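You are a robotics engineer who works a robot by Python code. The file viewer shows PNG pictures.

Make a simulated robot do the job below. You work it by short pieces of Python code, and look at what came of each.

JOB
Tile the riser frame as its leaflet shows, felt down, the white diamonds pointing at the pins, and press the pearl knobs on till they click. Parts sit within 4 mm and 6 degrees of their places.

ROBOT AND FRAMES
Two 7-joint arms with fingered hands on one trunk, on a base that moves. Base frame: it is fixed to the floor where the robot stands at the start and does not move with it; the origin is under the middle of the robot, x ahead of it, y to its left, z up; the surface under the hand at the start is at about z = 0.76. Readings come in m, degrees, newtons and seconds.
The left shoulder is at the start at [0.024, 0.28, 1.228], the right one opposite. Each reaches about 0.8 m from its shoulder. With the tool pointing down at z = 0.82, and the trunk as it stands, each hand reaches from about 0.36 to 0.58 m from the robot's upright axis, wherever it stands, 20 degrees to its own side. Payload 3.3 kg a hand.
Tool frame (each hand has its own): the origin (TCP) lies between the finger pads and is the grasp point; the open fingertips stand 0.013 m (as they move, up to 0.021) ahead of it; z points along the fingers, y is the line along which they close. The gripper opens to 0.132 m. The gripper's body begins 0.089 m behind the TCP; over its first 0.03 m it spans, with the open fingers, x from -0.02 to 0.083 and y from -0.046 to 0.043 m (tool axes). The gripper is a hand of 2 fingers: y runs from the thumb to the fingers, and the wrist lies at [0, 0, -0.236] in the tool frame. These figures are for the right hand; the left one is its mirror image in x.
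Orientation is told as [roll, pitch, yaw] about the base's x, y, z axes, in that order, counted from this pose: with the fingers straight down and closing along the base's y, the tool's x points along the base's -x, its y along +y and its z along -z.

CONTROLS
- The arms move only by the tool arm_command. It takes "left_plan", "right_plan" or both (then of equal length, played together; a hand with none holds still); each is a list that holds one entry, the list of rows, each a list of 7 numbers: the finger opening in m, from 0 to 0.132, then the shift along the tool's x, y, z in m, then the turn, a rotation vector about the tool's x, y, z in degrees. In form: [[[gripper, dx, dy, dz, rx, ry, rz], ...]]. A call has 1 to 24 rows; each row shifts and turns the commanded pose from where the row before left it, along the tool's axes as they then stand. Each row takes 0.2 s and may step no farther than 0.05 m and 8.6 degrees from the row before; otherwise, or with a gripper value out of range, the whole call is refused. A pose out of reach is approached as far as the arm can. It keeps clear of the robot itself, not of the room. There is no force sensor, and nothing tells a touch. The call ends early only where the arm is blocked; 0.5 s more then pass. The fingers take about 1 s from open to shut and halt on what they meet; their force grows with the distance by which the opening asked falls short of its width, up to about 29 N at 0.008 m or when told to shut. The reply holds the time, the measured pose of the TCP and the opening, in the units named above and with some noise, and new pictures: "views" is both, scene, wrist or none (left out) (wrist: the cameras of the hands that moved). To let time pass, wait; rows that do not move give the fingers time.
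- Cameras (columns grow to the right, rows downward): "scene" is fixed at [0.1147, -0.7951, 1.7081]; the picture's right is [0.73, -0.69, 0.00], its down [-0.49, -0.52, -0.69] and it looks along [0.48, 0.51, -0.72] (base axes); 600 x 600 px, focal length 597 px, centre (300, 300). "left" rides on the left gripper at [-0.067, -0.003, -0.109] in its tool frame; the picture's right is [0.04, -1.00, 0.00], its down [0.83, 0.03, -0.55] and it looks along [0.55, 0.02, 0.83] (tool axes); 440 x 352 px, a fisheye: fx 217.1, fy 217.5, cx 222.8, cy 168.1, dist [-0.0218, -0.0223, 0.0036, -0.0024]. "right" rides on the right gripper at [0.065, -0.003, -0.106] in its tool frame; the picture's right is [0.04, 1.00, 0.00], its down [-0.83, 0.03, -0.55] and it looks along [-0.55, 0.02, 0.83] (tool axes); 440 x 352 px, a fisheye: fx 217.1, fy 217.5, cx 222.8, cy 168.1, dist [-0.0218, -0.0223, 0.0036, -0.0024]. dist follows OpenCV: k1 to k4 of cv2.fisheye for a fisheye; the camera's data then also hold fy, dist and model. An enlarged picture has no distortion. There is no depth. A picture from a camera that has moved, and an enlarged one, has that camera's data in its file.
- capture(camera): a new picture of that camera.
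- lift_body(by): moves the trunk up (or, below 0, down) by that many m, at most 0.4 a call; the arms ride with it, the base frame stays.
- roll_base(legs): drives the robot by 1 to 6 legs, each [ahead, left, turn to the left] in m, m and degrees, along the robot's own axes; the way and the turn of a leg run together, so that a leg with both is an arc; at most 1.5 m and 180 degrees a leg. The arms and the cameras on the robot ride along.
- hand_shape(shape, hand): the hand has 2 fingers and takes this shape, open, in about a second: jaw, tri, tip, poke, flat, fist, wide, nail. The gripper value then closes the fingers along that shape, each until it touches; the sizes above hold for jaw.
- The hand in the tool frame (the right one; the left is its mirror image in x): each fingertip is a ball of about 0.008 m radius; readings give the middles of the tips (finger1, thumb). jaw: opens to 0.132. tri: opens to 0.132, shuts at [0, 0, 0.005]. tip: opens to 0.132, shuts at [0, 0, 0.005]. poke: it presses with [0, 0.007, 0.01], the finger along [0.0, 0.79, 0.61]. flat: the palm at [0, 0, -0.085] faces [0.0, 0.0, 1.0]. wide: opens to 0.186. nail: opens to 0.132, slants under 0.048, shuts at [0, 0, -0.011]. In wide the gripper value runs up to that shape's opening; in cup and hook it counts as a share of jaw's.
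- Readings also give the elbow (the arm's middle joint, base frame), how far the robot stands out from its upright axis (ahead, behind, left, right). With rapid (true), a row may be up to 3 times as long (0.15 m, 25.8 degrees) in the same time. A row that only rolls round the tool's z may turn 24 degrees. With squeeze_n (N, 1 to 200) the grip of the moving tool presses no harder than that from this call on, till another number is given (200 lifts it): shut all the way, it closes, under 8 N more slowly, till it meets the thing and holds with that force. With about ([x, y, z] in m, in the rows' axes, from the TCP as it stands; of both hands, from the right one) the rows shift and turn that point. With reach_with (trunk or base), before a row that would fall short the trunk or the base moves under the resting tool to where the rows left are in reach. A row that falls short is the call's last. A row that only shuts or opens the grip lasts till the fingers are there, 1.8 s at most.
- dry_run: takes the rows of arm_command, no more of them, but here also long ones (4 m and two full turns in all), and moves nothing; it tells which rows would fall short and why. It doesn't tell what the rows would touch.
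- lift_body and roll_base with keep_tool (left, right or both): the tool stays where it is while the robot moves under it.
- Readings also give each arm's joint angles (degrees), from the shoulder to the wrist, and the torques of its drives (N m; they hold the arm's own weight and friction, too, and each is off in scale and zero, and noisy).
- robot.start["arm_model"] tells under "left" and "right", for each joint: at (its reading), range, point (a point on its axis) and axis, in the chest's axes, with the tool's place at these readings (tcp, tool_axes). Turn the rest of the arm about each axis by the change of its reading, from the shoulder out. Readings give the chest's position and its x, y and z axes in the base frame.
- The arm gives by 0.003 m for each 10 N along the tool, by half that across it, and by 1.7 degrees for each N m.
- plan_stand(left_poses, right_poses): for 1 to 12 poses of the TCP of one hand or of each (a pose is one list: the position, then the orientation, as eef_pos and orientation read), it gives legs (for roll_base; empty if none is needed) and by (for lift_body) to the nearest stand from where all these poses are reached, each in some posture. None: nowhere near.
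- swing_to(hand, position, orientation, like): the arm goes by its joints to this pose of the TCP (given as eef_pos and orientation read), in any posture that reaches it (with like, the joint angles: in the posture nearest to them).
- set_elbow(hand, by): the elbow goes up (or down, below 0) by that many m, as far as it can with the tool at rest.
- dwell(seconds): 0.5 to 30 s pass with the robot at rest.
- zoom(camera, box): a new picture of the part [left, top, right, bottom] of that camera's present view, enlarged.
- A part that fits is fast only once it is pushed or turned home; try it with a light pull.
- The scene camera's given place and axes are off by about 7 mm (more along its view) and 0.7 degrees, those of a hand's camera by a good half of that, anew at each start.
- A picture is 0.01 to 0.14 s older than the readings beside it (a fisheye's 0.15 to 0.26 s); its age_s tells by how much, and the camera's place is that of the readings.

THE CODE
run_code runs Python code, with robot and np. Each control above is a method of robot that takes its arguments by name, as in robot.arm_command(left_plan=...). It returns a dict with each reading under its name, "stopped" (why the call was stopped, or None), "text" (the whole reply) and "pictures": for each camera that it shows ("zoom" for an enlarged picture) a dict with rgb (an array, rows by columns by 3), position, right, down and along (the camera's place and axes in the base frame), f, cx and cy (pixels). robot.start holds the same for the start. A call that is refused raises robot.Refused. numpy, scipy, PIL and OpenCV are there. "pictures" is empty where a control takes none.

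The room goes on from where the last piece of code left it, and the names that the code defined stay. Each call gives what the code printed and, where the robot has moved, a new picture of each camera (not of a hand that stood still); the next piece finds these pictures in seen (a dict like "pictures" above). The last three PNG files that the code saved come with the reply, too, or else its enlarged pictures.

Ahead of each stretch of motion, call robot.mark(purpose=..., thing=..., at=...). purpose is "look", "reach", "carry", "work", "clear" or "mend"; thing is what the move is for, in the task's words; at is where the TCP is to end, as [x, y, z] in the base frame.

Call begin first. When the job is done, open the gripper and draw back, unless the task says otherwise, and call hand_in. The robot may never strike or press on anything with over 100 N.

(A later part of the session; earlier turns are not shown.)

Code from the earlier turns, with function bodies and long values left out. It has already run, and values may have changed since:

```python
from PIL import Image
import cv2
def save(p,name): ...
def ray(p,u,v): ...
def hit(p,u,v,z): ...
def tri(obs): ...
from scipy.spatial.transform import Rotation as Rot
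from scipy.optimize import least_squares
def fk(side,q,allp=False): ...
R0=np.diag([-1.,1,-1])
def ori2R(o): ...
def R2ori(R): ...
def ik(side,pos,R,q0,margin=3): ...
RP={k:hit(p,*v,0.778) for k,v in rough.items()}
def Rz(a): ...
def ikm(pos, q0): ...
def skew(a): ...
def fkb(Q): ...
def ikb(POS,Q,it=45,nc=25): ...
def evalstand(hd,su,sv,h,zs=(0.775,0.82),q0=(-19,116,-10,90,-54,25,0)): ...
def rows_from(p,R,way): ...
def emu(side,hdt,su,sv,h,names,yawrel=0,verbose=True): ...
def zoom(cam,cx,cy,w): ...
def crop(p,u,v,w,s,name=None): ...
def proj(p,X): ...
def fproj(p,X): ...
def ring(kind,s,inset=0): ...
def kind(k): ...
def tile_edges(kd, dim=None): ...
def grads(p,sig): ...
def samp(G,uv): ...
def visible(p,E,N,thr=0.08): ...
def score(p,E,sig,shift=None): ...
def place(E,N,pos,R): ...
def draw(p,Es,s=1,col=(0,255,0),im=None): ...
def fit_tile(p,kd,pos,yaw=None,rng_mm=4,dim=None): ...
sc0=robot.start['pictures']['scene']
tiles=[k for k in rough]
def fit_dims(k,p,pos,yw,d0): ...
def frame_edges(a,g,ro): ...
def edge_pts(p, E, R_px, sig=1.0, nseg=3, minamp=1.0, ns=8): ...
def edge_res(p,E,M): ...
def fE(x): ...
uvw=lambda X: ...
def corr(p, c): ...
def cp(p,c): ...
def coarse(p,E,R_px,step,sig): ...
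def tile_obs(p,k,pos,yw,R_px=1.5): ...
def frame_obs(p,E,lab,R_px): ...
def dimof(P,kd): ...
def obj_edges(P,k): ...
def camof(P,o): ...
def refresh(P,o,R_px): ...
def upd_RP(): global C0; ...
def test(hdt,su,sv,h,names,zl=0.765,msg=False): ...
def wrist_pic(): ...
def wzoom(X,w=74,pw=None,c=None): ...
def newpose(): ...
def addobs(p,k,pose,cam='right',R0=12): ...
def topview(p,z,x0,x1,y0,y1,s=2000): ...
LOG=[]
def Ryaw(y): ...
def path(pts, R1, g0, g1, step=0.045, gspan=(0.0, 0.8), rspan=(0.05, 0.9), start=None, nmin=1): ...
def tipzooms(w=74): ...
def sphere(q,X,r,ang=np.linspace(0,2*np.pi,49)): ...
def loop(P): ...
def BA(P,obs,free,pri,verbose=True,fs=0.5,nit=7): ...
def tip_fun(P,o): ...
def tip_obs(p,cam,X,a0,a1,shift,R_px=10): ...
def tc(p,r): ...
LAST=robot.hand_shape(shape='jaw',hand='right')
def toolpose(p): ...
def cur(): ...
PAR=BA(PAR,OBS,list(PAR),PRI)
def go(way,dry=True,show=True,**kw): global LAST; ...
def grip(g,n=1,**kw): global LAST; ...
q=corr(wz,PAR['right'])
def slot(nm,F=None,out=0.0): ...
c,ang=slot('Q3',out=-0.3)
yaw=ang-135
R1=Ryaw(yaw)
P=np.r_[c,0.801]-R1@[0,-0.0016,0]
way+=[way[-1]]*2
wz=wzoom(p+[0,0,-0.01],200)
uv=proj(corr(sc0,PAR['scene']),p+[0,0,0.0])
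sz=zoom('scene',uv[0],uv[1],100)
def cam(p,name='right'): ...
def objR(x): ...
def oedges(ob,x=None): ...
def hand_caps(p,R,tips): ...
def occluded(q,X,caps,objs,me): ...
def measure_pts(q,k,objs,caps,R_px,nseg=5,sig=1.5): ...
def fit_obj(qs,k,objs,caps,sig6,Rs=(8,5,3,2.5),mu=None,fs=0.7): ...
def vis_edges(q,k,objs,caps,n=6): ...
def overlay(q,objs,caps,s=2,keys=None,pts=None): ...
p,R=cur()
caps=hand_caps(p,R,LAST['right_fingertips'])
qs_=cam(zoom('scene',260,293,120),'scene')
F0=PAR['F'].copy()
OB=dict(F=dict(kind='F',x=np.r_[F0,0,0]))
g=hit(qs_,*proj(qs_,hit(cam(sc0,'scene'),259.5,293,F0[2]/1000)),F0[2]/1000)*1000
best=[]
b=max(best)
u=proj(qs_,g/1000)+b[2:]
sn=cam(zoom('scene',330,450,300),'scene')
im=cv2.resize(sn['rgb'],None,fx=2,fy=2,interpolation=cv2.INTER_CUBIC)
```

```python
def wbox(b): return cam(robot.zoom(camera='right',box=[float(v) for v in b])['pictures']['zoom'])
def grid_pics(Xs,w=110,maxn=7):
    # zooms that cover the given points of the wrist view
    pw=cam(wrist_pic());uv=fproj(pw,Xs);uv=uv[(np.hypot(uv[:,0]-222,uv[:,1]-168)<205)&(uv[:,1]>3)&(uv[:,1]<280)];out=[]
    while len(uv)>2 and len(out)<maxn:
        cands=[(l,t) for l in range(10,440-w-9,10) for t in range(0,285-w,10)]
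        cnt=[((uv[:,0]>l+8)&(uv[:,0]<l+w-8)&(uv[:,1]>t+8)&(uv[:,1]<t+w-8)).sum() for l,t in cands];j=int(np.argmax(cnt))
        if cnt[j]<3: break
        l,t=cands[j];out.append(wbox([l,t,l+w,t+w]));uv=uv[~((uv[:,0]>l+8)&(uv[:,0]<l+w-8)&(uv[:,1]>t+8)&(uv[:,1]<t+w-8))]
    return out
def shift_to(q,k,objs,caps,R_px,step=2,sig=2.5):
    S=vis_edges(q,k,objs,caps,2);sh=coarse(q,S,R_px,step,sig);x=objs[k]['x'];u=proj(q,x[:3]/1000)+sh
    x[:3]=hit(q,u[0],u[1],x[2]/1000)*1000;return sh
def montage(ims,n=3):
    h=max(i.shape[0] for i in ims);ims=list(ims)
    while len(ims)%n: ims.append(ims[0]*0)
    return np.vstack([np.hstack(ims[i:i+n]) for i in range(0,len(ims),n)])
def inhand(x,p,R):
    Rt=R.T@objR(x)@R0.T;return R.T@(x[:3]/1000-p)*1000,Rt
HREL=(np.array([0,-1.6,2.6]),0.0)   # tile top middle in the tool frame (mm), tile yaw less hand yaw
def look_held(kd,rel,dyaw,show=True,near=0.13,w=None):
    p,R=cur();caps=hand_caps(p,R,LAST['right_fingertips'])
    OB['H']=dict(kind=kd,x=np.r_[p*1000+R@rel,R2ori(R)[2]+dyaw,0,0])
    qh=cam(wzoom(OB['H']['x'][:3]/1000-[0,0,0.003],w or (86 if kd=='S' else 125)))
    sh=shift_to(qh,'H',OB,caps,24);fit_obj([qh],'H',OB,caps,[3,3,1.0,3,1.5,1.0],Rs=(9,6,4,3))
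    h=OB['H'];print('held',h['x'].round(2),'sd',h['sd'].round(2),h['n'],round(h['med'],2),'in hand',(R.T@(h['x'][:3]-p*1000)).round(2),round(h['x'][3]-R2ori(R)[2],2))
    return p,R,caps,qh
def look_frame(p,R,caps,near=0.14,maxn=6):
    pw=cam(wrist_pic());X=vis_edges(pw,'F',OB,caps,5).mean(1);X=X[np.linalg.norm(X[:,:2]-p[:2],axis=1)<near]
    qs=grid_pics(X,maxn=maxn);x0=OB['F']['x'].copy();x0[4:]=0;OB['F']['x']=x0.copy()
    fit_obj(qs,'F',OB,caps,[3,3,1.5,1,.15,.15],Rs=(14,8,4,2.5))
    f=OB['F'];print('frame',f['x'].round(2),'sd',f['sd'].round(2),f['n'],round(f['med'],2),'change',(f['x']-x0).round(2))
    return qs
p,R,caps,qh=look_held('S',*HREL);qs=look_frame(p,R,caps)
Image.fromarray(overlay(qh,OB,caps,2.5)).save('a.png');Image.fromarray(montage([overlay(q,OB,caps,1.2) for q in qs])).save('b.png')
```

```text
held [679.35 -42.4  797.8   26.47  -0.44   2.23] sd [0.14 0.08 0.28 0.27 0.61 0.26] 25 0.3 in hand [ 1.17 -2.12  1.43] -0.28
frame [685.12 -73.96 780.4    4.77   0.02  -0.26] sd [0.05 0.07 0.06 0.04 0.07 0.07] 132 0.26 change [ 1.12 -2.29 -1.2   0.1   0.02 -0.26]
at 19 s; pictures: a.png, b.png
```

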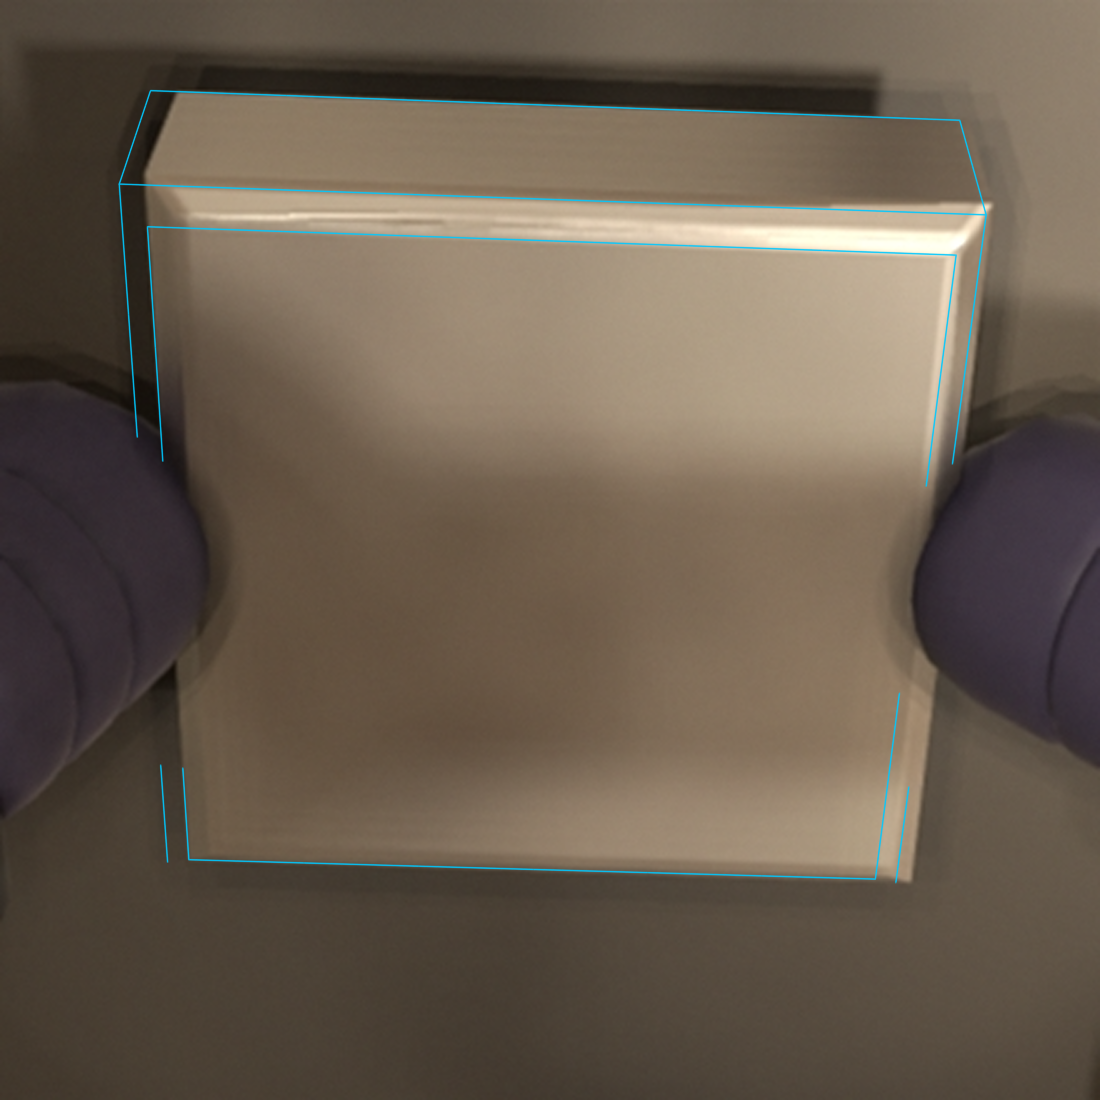

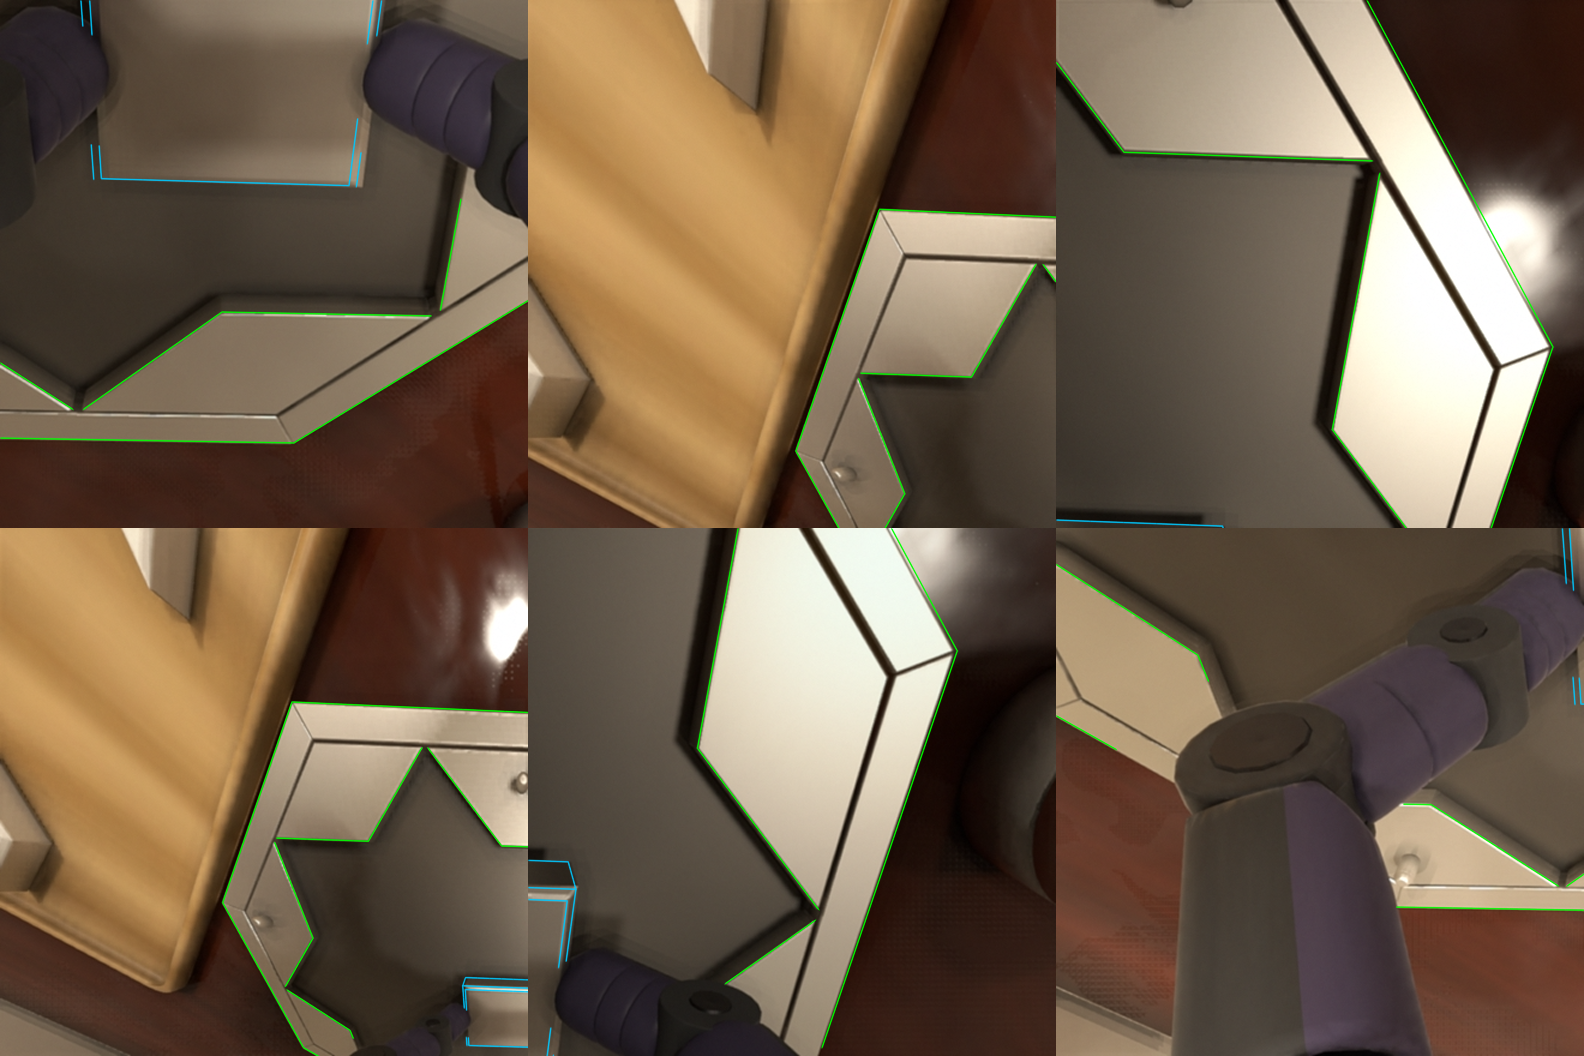

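```python
def enh(im,lo=None,hi=None):
    f=im.astype(float);lo=np.percentile(f,1) if lo is None else lo;hi=np.percentile(f,99.5) if hi is None else hi
    return (np.clip((f-lo)/(hi-lo),0,1)**0.8*255).astype(np.uint8)
ims=[enh(crop(qh,u,v,90,6)) for u,v in [(75,65),(385,75),(85,330),(350,335)]]
Image.fromarray(montage(ims,2)).save('a.png')
```

```text
at 19 s; pictures: a.png
```

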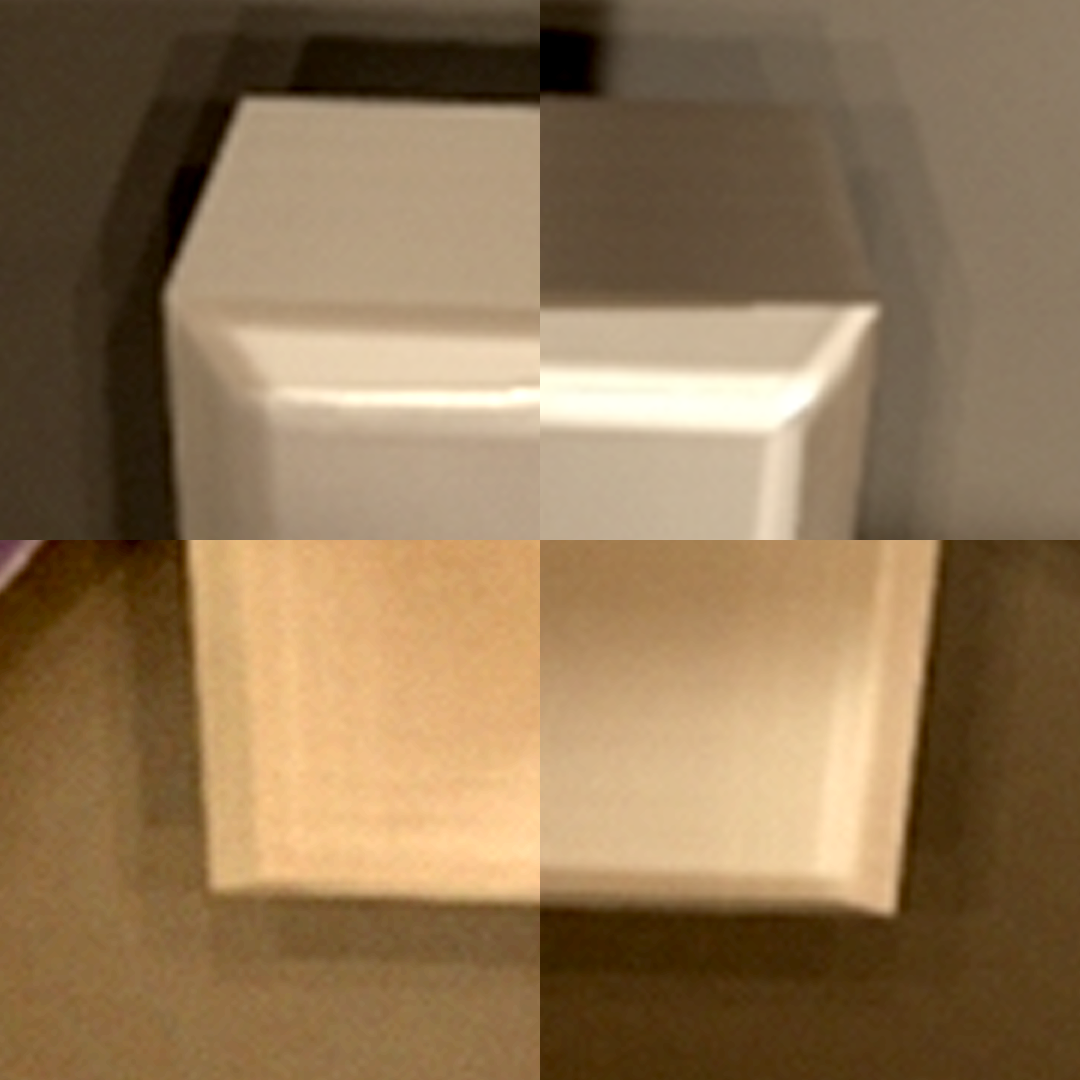

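```python
man=np.array([(70.5,36.2),(385.8,47.5),(57.5,69.2),(396.5,80.7),(75,343.5),(364.5,352.5)])
def cres(y):
    h=0.04106/2;hs=y[6]/1000;X=np.array([[-h,-h,-0.0015-hs],[-h,h,-0.0015-hs],[-h,-h,-0.0015],[-h,h,-0.0015],[h,-h,-0.0015],[h,h,-0.0015]])
    return (proj(qh,X@objR(y).T+y[:3]/1000)-man).ravel()
s=least_squares(cres,np.r_[OB['H']['x'],11]);print(s.x.round(2),s.fun.round(1),'in hand',(R.T@(s.x[:3]-p*1000)).round(2))
def use_edges(q,E,N):
    v=q['position']-E.mean(1);v/=np.linalg.norm(v,axis=1)[:,None];d=np.einsum('eij,ej->ei',N,v);t=np.arange(len(E))%4
    return ((t==0)&(d[:,1]<-0.06))|((t==1)&(d[:,0]>=-0.06))|((t==2)&(d[:,0]>0.08))
def measure_pts(q,k,objs,caps,R_px,nseg=5,sig=1.5):
    ob=objs[k];E,N=oedges(ob)
    idx=np.arange(len(E)) if N is None else np.where(use_edges(q,E,N))[0]
    idx=idx[((E[idx]-q['position'])@q['along']).min(1)>0.02]
    if N is not None and ob.get('skip') is not None: idx=idx[~np.isin(idx%4,ob['skip'])]
    if not len(idx): return np.zeros((0,5))
    if N is not None: nseg=7
    M=edge_pts(q,E[idx],R_px,sig=sig,nseg=nseg,minamp=1.0)
    if not len(M): return M
    M[:,0]=idx[M[:,0].astype(int)];e=E[M[:,0].astype(int)];bad=np.zeros(len(M),bool)
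    for dt in (-0.4/nseg,0,0.4/nseg): bad|=occluded(q,e[:,0]+(M[:,1:2]+dt)*(e[:,1]-e[:,0]),caps,objs,k)
    return M[~bad]
def vis_edges(q,k,objs,caps,n=6):
    E,N=oedges(objs[k])
    if N is not None: E=E[use_edges(q,E,N)]
    E=E[((E-q['position'])@q['along']).min(1)>0.02]
    t=np.linspace(0,1,n+1);Pp=E[:,None,0]+t[None,:,None]*(E[:,None,1]-E[:,None,0]);S=np.stack([Pp[:,:-1],Pp[:,1:]],2).reshape(-1,2,3)
    return S[~occluded(q,S.mean(1),caps,objs,k)]
def shift_to(q,k,objs,caps,R_px,step=2,sig=2.5,yaws=(0,)):
    x=objs[k]['x'];y0=x[3];best=[]
    for dy in yaws:
        x[3]=y0+dy;S=vis_edges(q,k,objs,caps,4);sh=coarse(q,S,R_px,step,sig);best.append((score(q,S,sig,sh),dy,tuple(sh)))
    _,dy,sh=max(best);x[3]=y0+dy;u=proj(q,x[:3]/1000)+sh
    x[:3]=hit(q,u[0],u[1],x[2]/1000)*1000;return sh
PAR['dS']=np.array([41.06,11.2,1.5,1.3]);PAR['dD']=np.array([40.75,11.2,1.5,1.3])
p,R,caps,qh=look_held('S',np.array([0,-1.4,2.6]),0)
Image.fromarray(overlay(qh,OB,caps,2.5)).save('a.png')
```

```text
[679.53 -41.47 795.7   26.89   0.29  -0.48  11.33] [ 0.1  0.2  0.5 -0.3 -0.  -0.  -0.2 -0.   0.2  0.3 -0.6 -0. ] in hand [ 0.59 -1.37  3.53]
held [679.38 -41.6  796.95  27.29   0.6    1.83] sd [0.12 0.14 0.33 0.25 0.56 0.31] 25 0.28 in hand [ 0.78 -1.41  2.27] 0.54
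at 19 s; pictures: a.png
```

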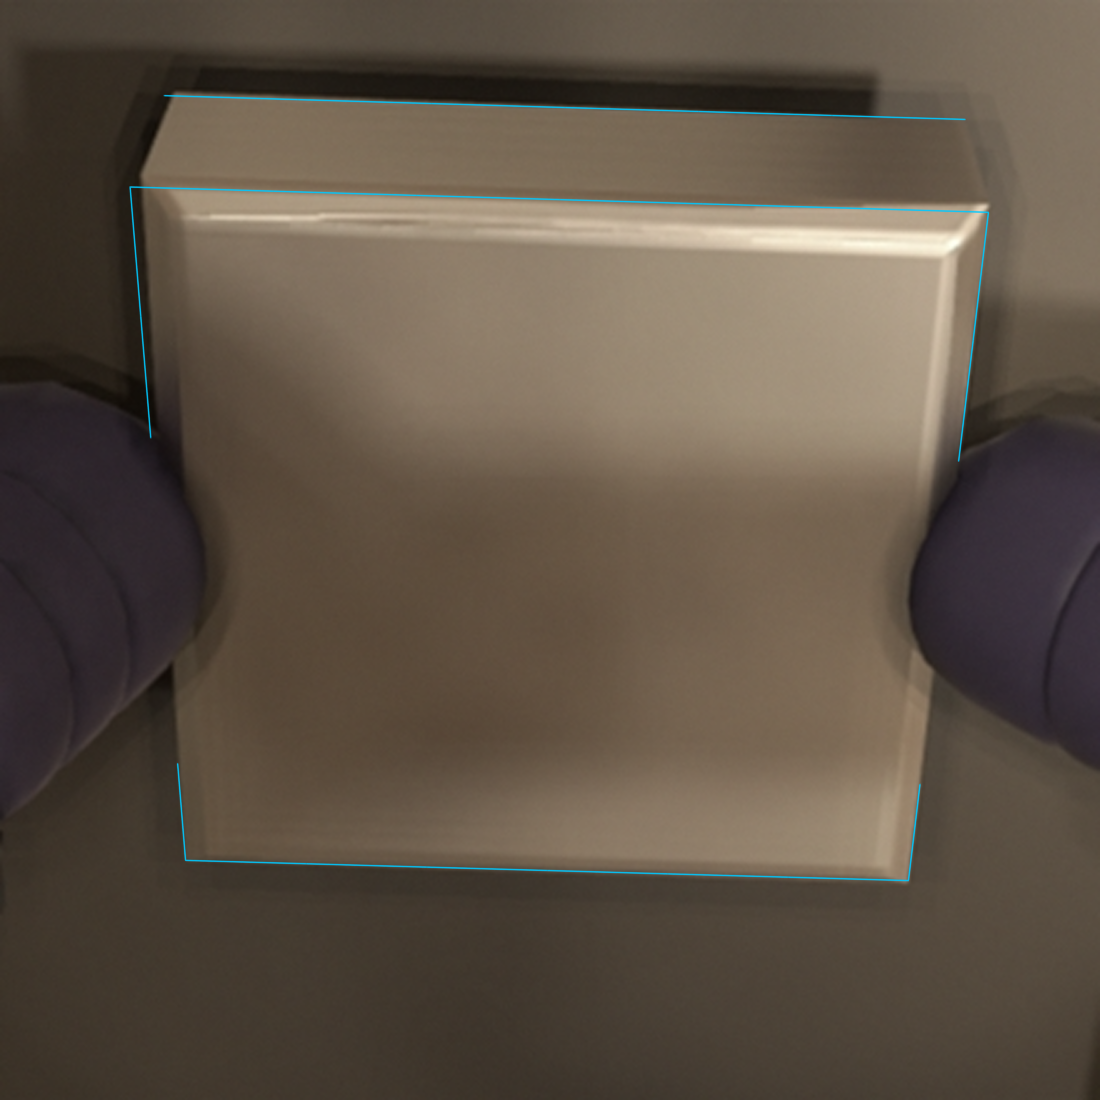

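```python
def use_edges(q,E,N,kd='S'):
    v=q['position']-E.mean(1);v/=np.linalg.norm(v,axis=1)[:,None];d=np.einsum('eij,ej->ei',N,v);t=np.arange(len(E))%4
    return ((t==0)&(d[:,1]<-0.06))|((t==1)&(d[:,0]>=-0.06)&((d[:,1]<0.03)|(kd!='S')))|((t==2)&(d[:,0]>0.08))|((t==3)&(d.max(1)>0.1)&(d.min(1)<0))
def measure_pts(q,k,objs,caps,R_px,nseg=5,sig=1.5):
    ob=objs[k];E,N=oedges(ob)
    idx=np.arange(len(E)) if N is None else np.where(use_edges(q,E,N,ob.get('ek',ob['kind'])))[0]
    idx=idx[((E[idx]-q['position'])@q['along']).min(1)>0.02]
    if N is not None and ob.get('skip') is not None: idx=idx[~np.isin(idx%4,ob['skip'])]
    out=[np.zeros((0,5))]
    for ii,ns_ in ([(idx,nseg)] if N is None else [(idx[idx%4!=3],10),(idx[idx%4==3],2)]):
        if not len(ii): continue
        M=edge_pts(q,E[ii],R_px,sig=sig,nseg=ns_,minamp=1.0)
        if not len(M): continue
        M[:,0]=ii[M[:,0].astype(int)];e=E[M[:,0].astype(int)];bad=np.zeros(len(M),bool)
        for dt in (-0.4/ns_,0,0.4/ns_): bad|=occluded(q,e[:,0]+(M[:,1:2]+dt)*(e[:,1]-e[:,0]),caps,objs,k)
        out.append(M[~bad])
    return np.vstack(out)
def vis_edges(q,k,objs,caps,n=6):
    ob=objs[k];E,N=oedges(ob)
    if N is not None:
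        m_=use_edges(q,E,N,ob.get('ek',ob['kind']))
        if ob.get('skip') is not None: m_&=~np.isin(np.arange(len(E))%4,ob['skip'])
        E=E[m_]
    E=E[((E-q['position'])@q['along']).min(1)>0.02]
    t=np.linspace(0,1,n+1);Pp=E[:,None,0]+t[None,:,None]*(E[:,None,1]-E[:,None,0]);S=np.stack([Pp[:,:-1],Pp[:,1:]],2).reshape(-1,2,3)
    return S[~occluded(q,S.mean(1),caps,objs,k)]
def hand_caps(p,R,tips):
    C=[]
    for t,sg in zip(tips,(1,-1)):
        t=np.array(t);f=np.clip((0.066-abs(t[1]))/0.04,0,1.2)
        j1=t+[0,sg*(0.004+0.014*f),-0.022];j2=np.array([0,sg*(abs(t[1])*0.35+0.045),-0.048]);j3=np.array([0,sg*0.035,-0.09])
        for a,b,r in [(t,t,0.0092),(t,j1,0.0095),(j1,j1,0.0135),(j1,j2,0.013),(j2,j2,0.018),(j2,j3,0.016)]: C.append((p+R@a,p+R@b,r))
    C.append((p+R@[0,-0.03,-0.108],p+R@[0,0.03,-0.108],0.028));C.append((p+R@[0,0,-0.12],p+R@[0,0,-0.3],0.045))
    return C
PAR['dS']=np.array([41.06,11.3,1.5,1.3])
def look_held(kd,rel,dyaw,w=None,yaws=(0,),rng_px=24):
    p,R=cur();caps=hand_caps(p,R,LAST['right_fingertips'])
    OB['H']=dict(kind=kd,x=np.r_[p*1000+R@rel,R2ori(R)[2]+dyaw,0,0])
    qh=cam(wzoom(OB['H']['x'][:3]/1000-[0,0,0.003],w or (86 if kd=='S' else 130)))
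    sh=shift_to(qh,'H',OB,caps,rng_px,yaws=yaws);fit_obj([qh],'H',OB,caps,[3,3,1.5,3,1.2,1.2],Rs=(9,7,5,3.5,3))
    h=OB['H'];h['rel']=R.T@(h['x'][:3]-p*1000);h['dyaw']=h['x'][3]-R2ori(R)[2]
    print('held',h['x'].round(2),'sd',h['sd'].round(2),h['n'],round(h['med'],2),'in hand',h['rel'].round(2),round(h['dyaw'],2))
    return p,R,caps,qh
p,R,caps,qh=look_held('S',np.array([0,-1.4,3.0]),0)
Image.fromarray(overlay(qh,OB,caps,2.5)).save('a.png')
# depth of the recess from the foot of the inner walls
E,lab=frame_edges(*(PAR['Fd']/1000));E=E[lab=='in']@objR(OB['F']['x']).T+OB['F']['x'][:3]/1000
q=qs[0];im=enh(cv2.resize(q['rgb'],None,fx=3,fy=3,interpolation=cv2.INTER_CUBIC),20,150)
for d,c_ in [(0.005,(255,0,0)),(0.006,(0,255,0)),(0.007,(0,0,255))]:
    Ed=(E-[0,0,d]);Ed[:,1]=Ed[:,0]+0.4*(Ed[:,1]-Ed[:,0]);draw(q,Ed[((Ed-q['position'])@q['along']).min(1)>0.02],3,c_,im)
Image.fromarray(im[500:1150]).save('b.png')
```

```text
held [679.45 -41.39 796.04  26.87   0.15   0.03] sd [0.07 0.06 0.19 0.17 0.45 0.42] 33 0.15 in hand [ 0.62 -1.25  3.19] 0.11
at 19 s; pictures: a.png, b.png
```

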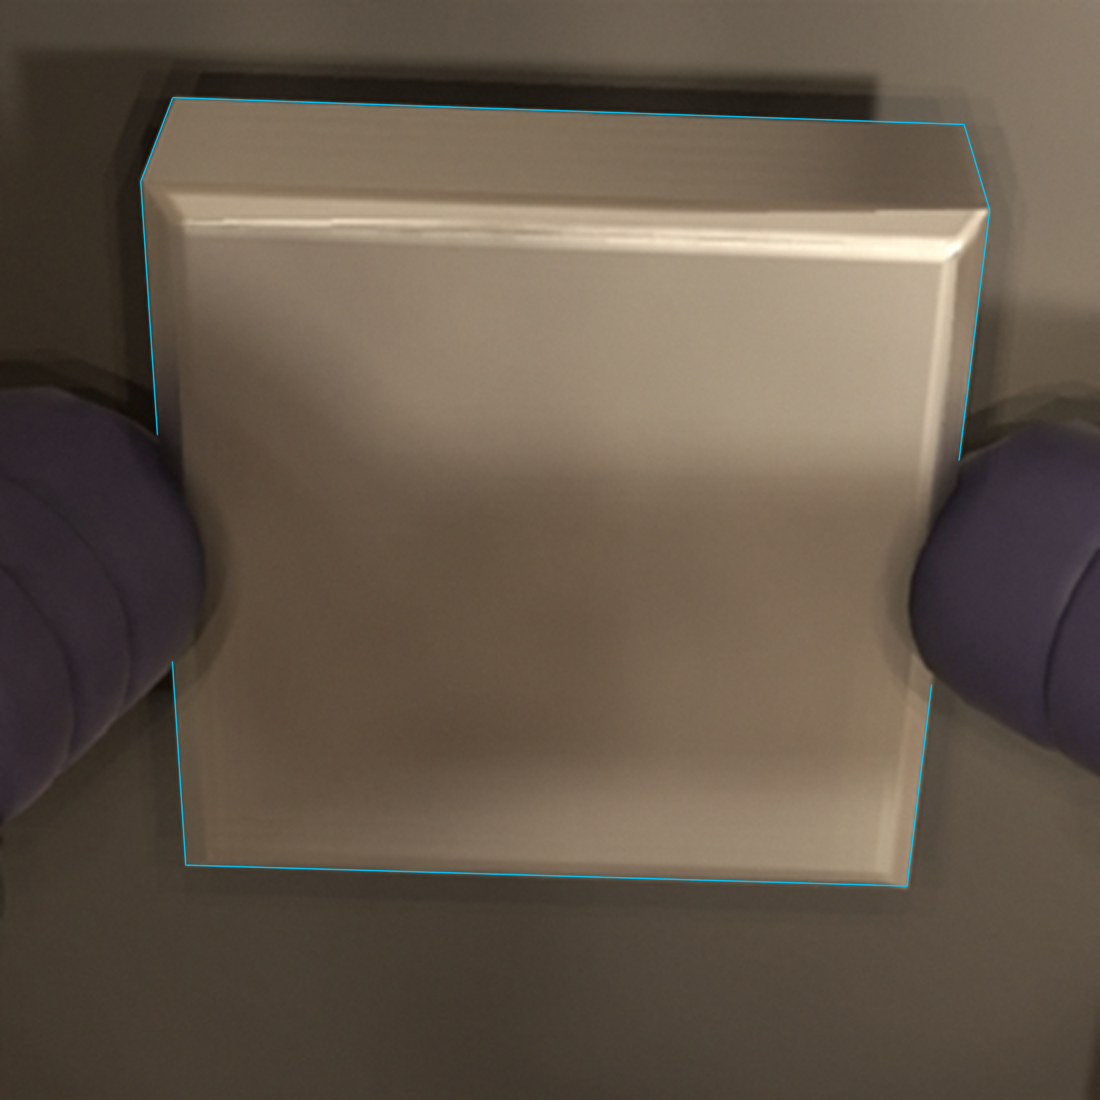

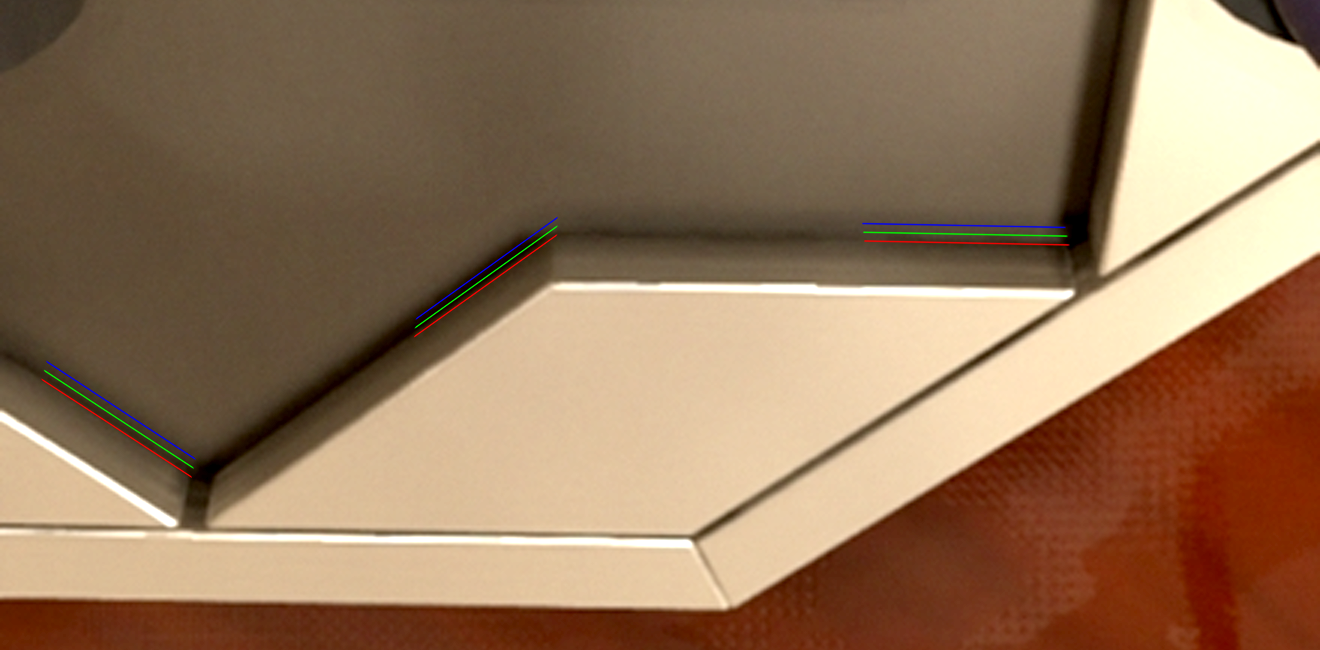

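```python
HT=0.0128
def wrap(a,m): return (a+m/2)%m-m/2
def aim(p,R,c,ang,zbot,level=True):
    # hand pose that puts the held tile's bottom middle at c, zbot (m), turned to ang
    h=OB['H'];x=h['x'];Rt=objR(x);b=x[:3]/1000+Rt@[0,0,-HT]
    d=wrap(ang-(45 if h['kind']=='S' else 0)-x[3],90 if h['kind']=='S' else 180)
    Rg=Rz(x[3]+d)@(Rt.T if level else Rz(-x[3]))
    return np.r_[c,zbot]+Rg@(p-b),Rg@R
def report(nm):
    h=OB['H'];x=h['x'];b=x[:3]+objR(x)@[0,0,-HT*1000];c,ang=slot(nm,OB['F']['x']);e=Rz(ang).T@np.r_[b[:2]-c*1000,0]
    print(nm,'radial %.2f tang %.2f yaw %.2f bottom over frame top %.2f'%(e[0],e[1],wrap(x[3]+(45 if h['kind']=='S' else 0)-ang,90 if h['kind']=='S' else 180),b[2]-OB['F']['x'][2]))
PAR['F']=OB['F']['x'][:4].copy()
c,ang=slot('Q3',OB['F']['x'],out=-0.5)
P,R1=aim(p,R,c,ang,OB['F']['x'][2]/1000+0.0025,level=False);R1=Ryaw(R2ori(R1)[2]);print(P,p)
robot.mark(purpose='carry',thing='square tile 1 to its slot in the riser frame',at=[float(P[0]),float(P[1]),0.7945])
way=path([(p+P)/2+[0,0,0.003],P],R1,0,0,step=0.025);way+=[way[-1]]*2;go(way)
def look(nm,**kw):
    global p,R,caps,qh,qs
    h=OB['H'];p,R,caps,qh=look_held(h['kind'],h['rel'],h['dyaw'],rng_px=8);qs=look_frame(p,R,caps,**kw);report(nm)
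    Image.fromarray(montage([overlay(q,OB,caps,1.2) for q in [qh]+qs[:5]])).save('a.png')
look('Q3')
```

```text
[ 0.6174 -0.0509  0.7989] [ 0.6794 -0.04    0.7992]
t 20.4 stop None err mm [-1.7   0.01  0.21] deg [-0.04 -0.03  0.03] read-cam [-0.1  0.   0.4] w 0.037 tips [[-0.0007, 0.025, 0.0047], [-0.0001, -0.0278, 0.0042]] q [38.2, 87.2, -53.6, 115.5, -75.4, -9.5, 56.4]
held [615.75 -52.34 795.88  27.32   0.55   0.04] sd [0.08 0.06 0.18 0.18 0.43 0.4 ] 33 0.08 in hand [ 0.59 -1.29  3.23] 0.13
frame [683.94 -73.4  780.74   4.7   -0.    -0.08] sd [0.05 0.05 0.09 0.04 0.06 0.1 ] 99 0.32 change [-1.18  0.56  0.33 -0.06 -0.   -0.08]
Q3 radial -0.17 tang 0.71 yaw 0.12 bottom over frame top 2.34
at 20 s; pictures: scene, right, a.png
```

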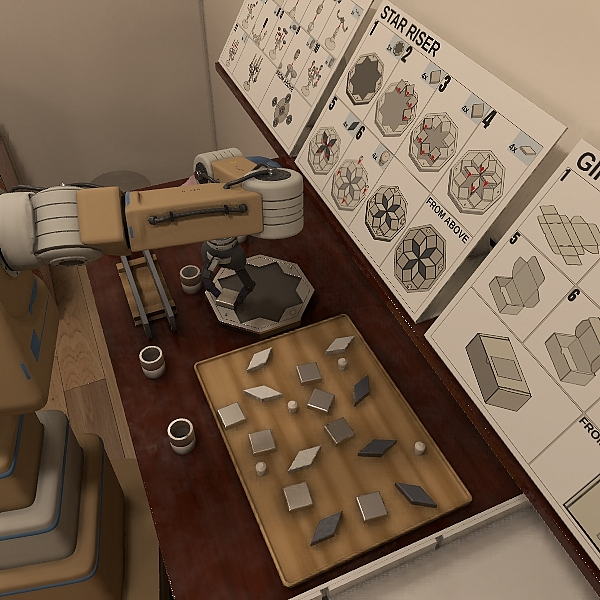

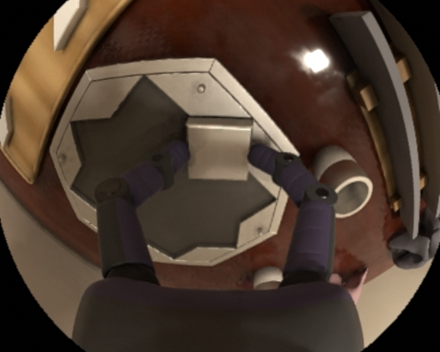

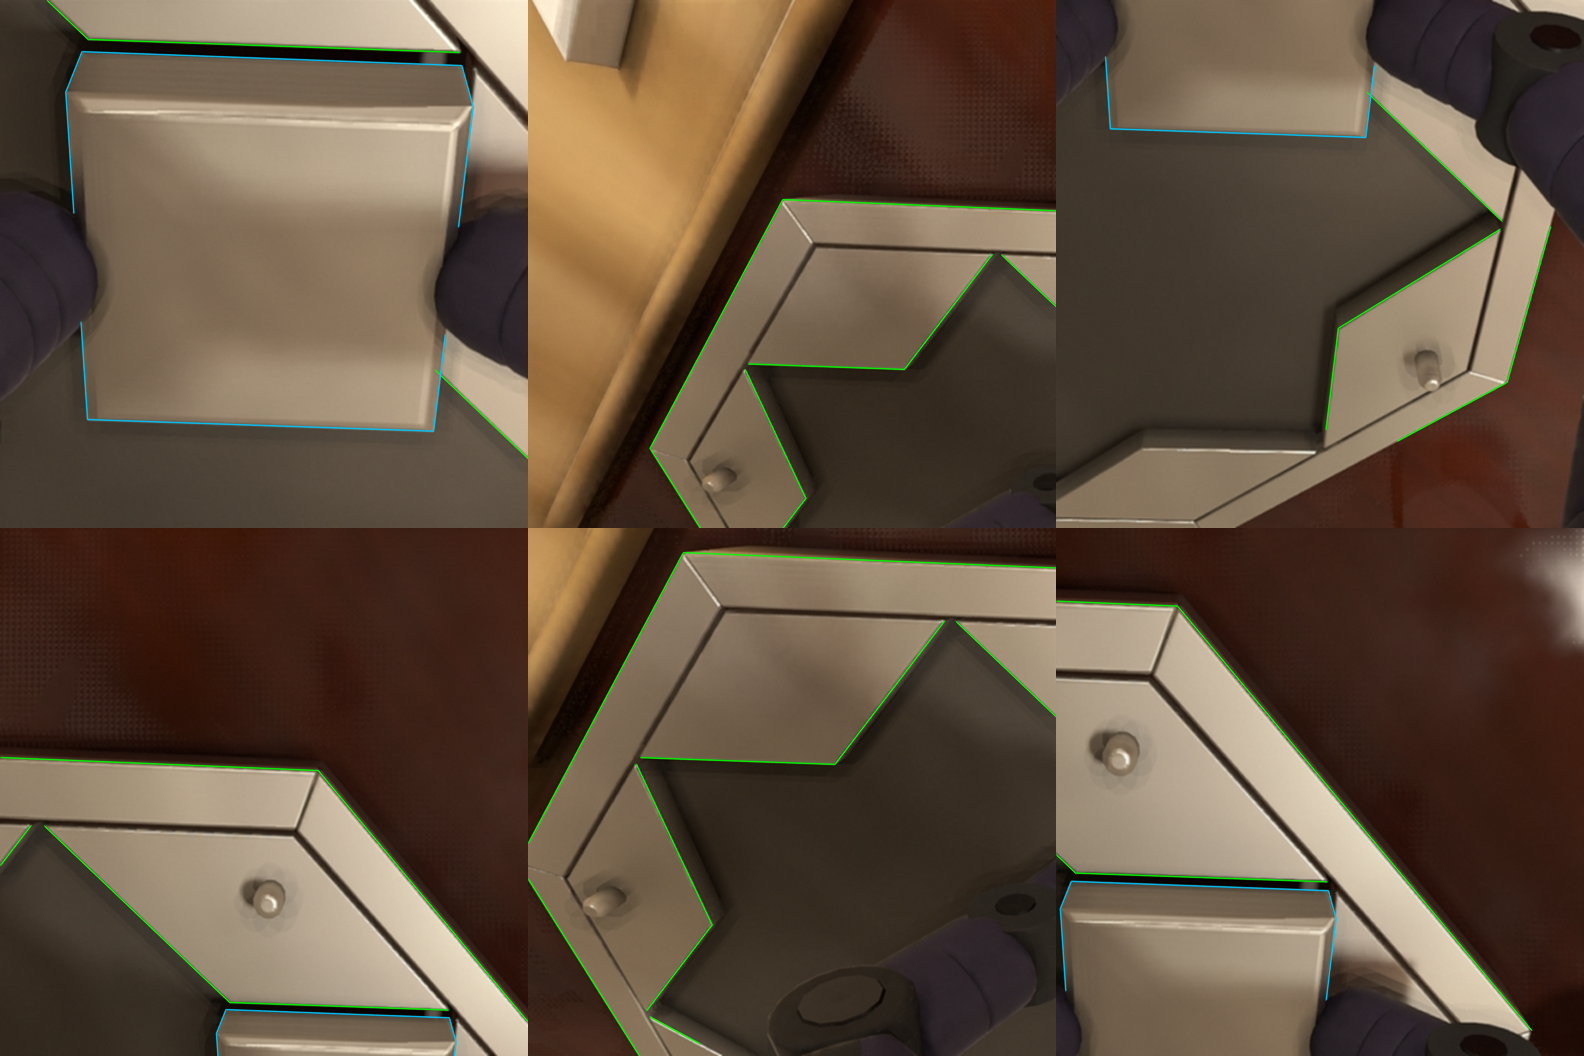

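```python
def lower(nm,out0,out1,zb,tang=0.0):
    zf=OB['F']['x'][2]/1000;x=OB['H']['x'];z0=(x[2]/1000-HT)
    way=[]
    for o_,z in [(out0,z0-0.0005),(out0,(z0+zf+zb)/2-0.0005),(out0,zf+zb),(out1,zf+zb)]:
        c,ang=slot(nm,OB['F']['x'],out=o_);c=c+(Rz(ang)@[0,tang/1000,0])[:2];P,R1=aim(p,R,c,ang,z,level=False);way.append((0.0,P,R1))
    return way+[way[-1]]*2
way=lower('Q3',-0.1,0.8,-0.0020);go(way);look('Q3')
uv=proj(corr(sc0,PAR['scene']),p+[0,0,0.0]);sz=zoom('scene',uv[0],uv[1],100);Image.fromarray(crop(sz,300,320,300,3.5)).save('c.png')
```

```text
t 21.7 stop None err mm [ 1.9  -0.37  0.83] deg [0.19 0.02 0.06] read-cam [-0.5  0.6  0.3] w 0.037 tips [[-0.0007, 0.025, 0.0047], [-0.0001, -0.0278, 0.0042]] q [37.8, 86.8, -53.9, 114.7, -74.7, -9.8, 55.8]
held [616.16 -52.22 792.75  27.38   0.86  -1.9 ] sd [0.08 0.06 0.2  0.22 0.52 0.47] 34 0.23 in hand [ 1.51 -1.36  2.84] 0.25
frame [685.1  -73.73 780.88   4.54  -0.01  -0.07] sd [0.06 0.07 0.1  0.06 0.07 0.12] 99 0.26 change [ 1.15 -0.32  0.14 -0.17 -0.01 -0.07]
Q3 radial 0.42 tang 0.36 yaw 0.34 bottom over frame top -0.92
at 22 s; pictures: scene, right, a.png, c.png
```

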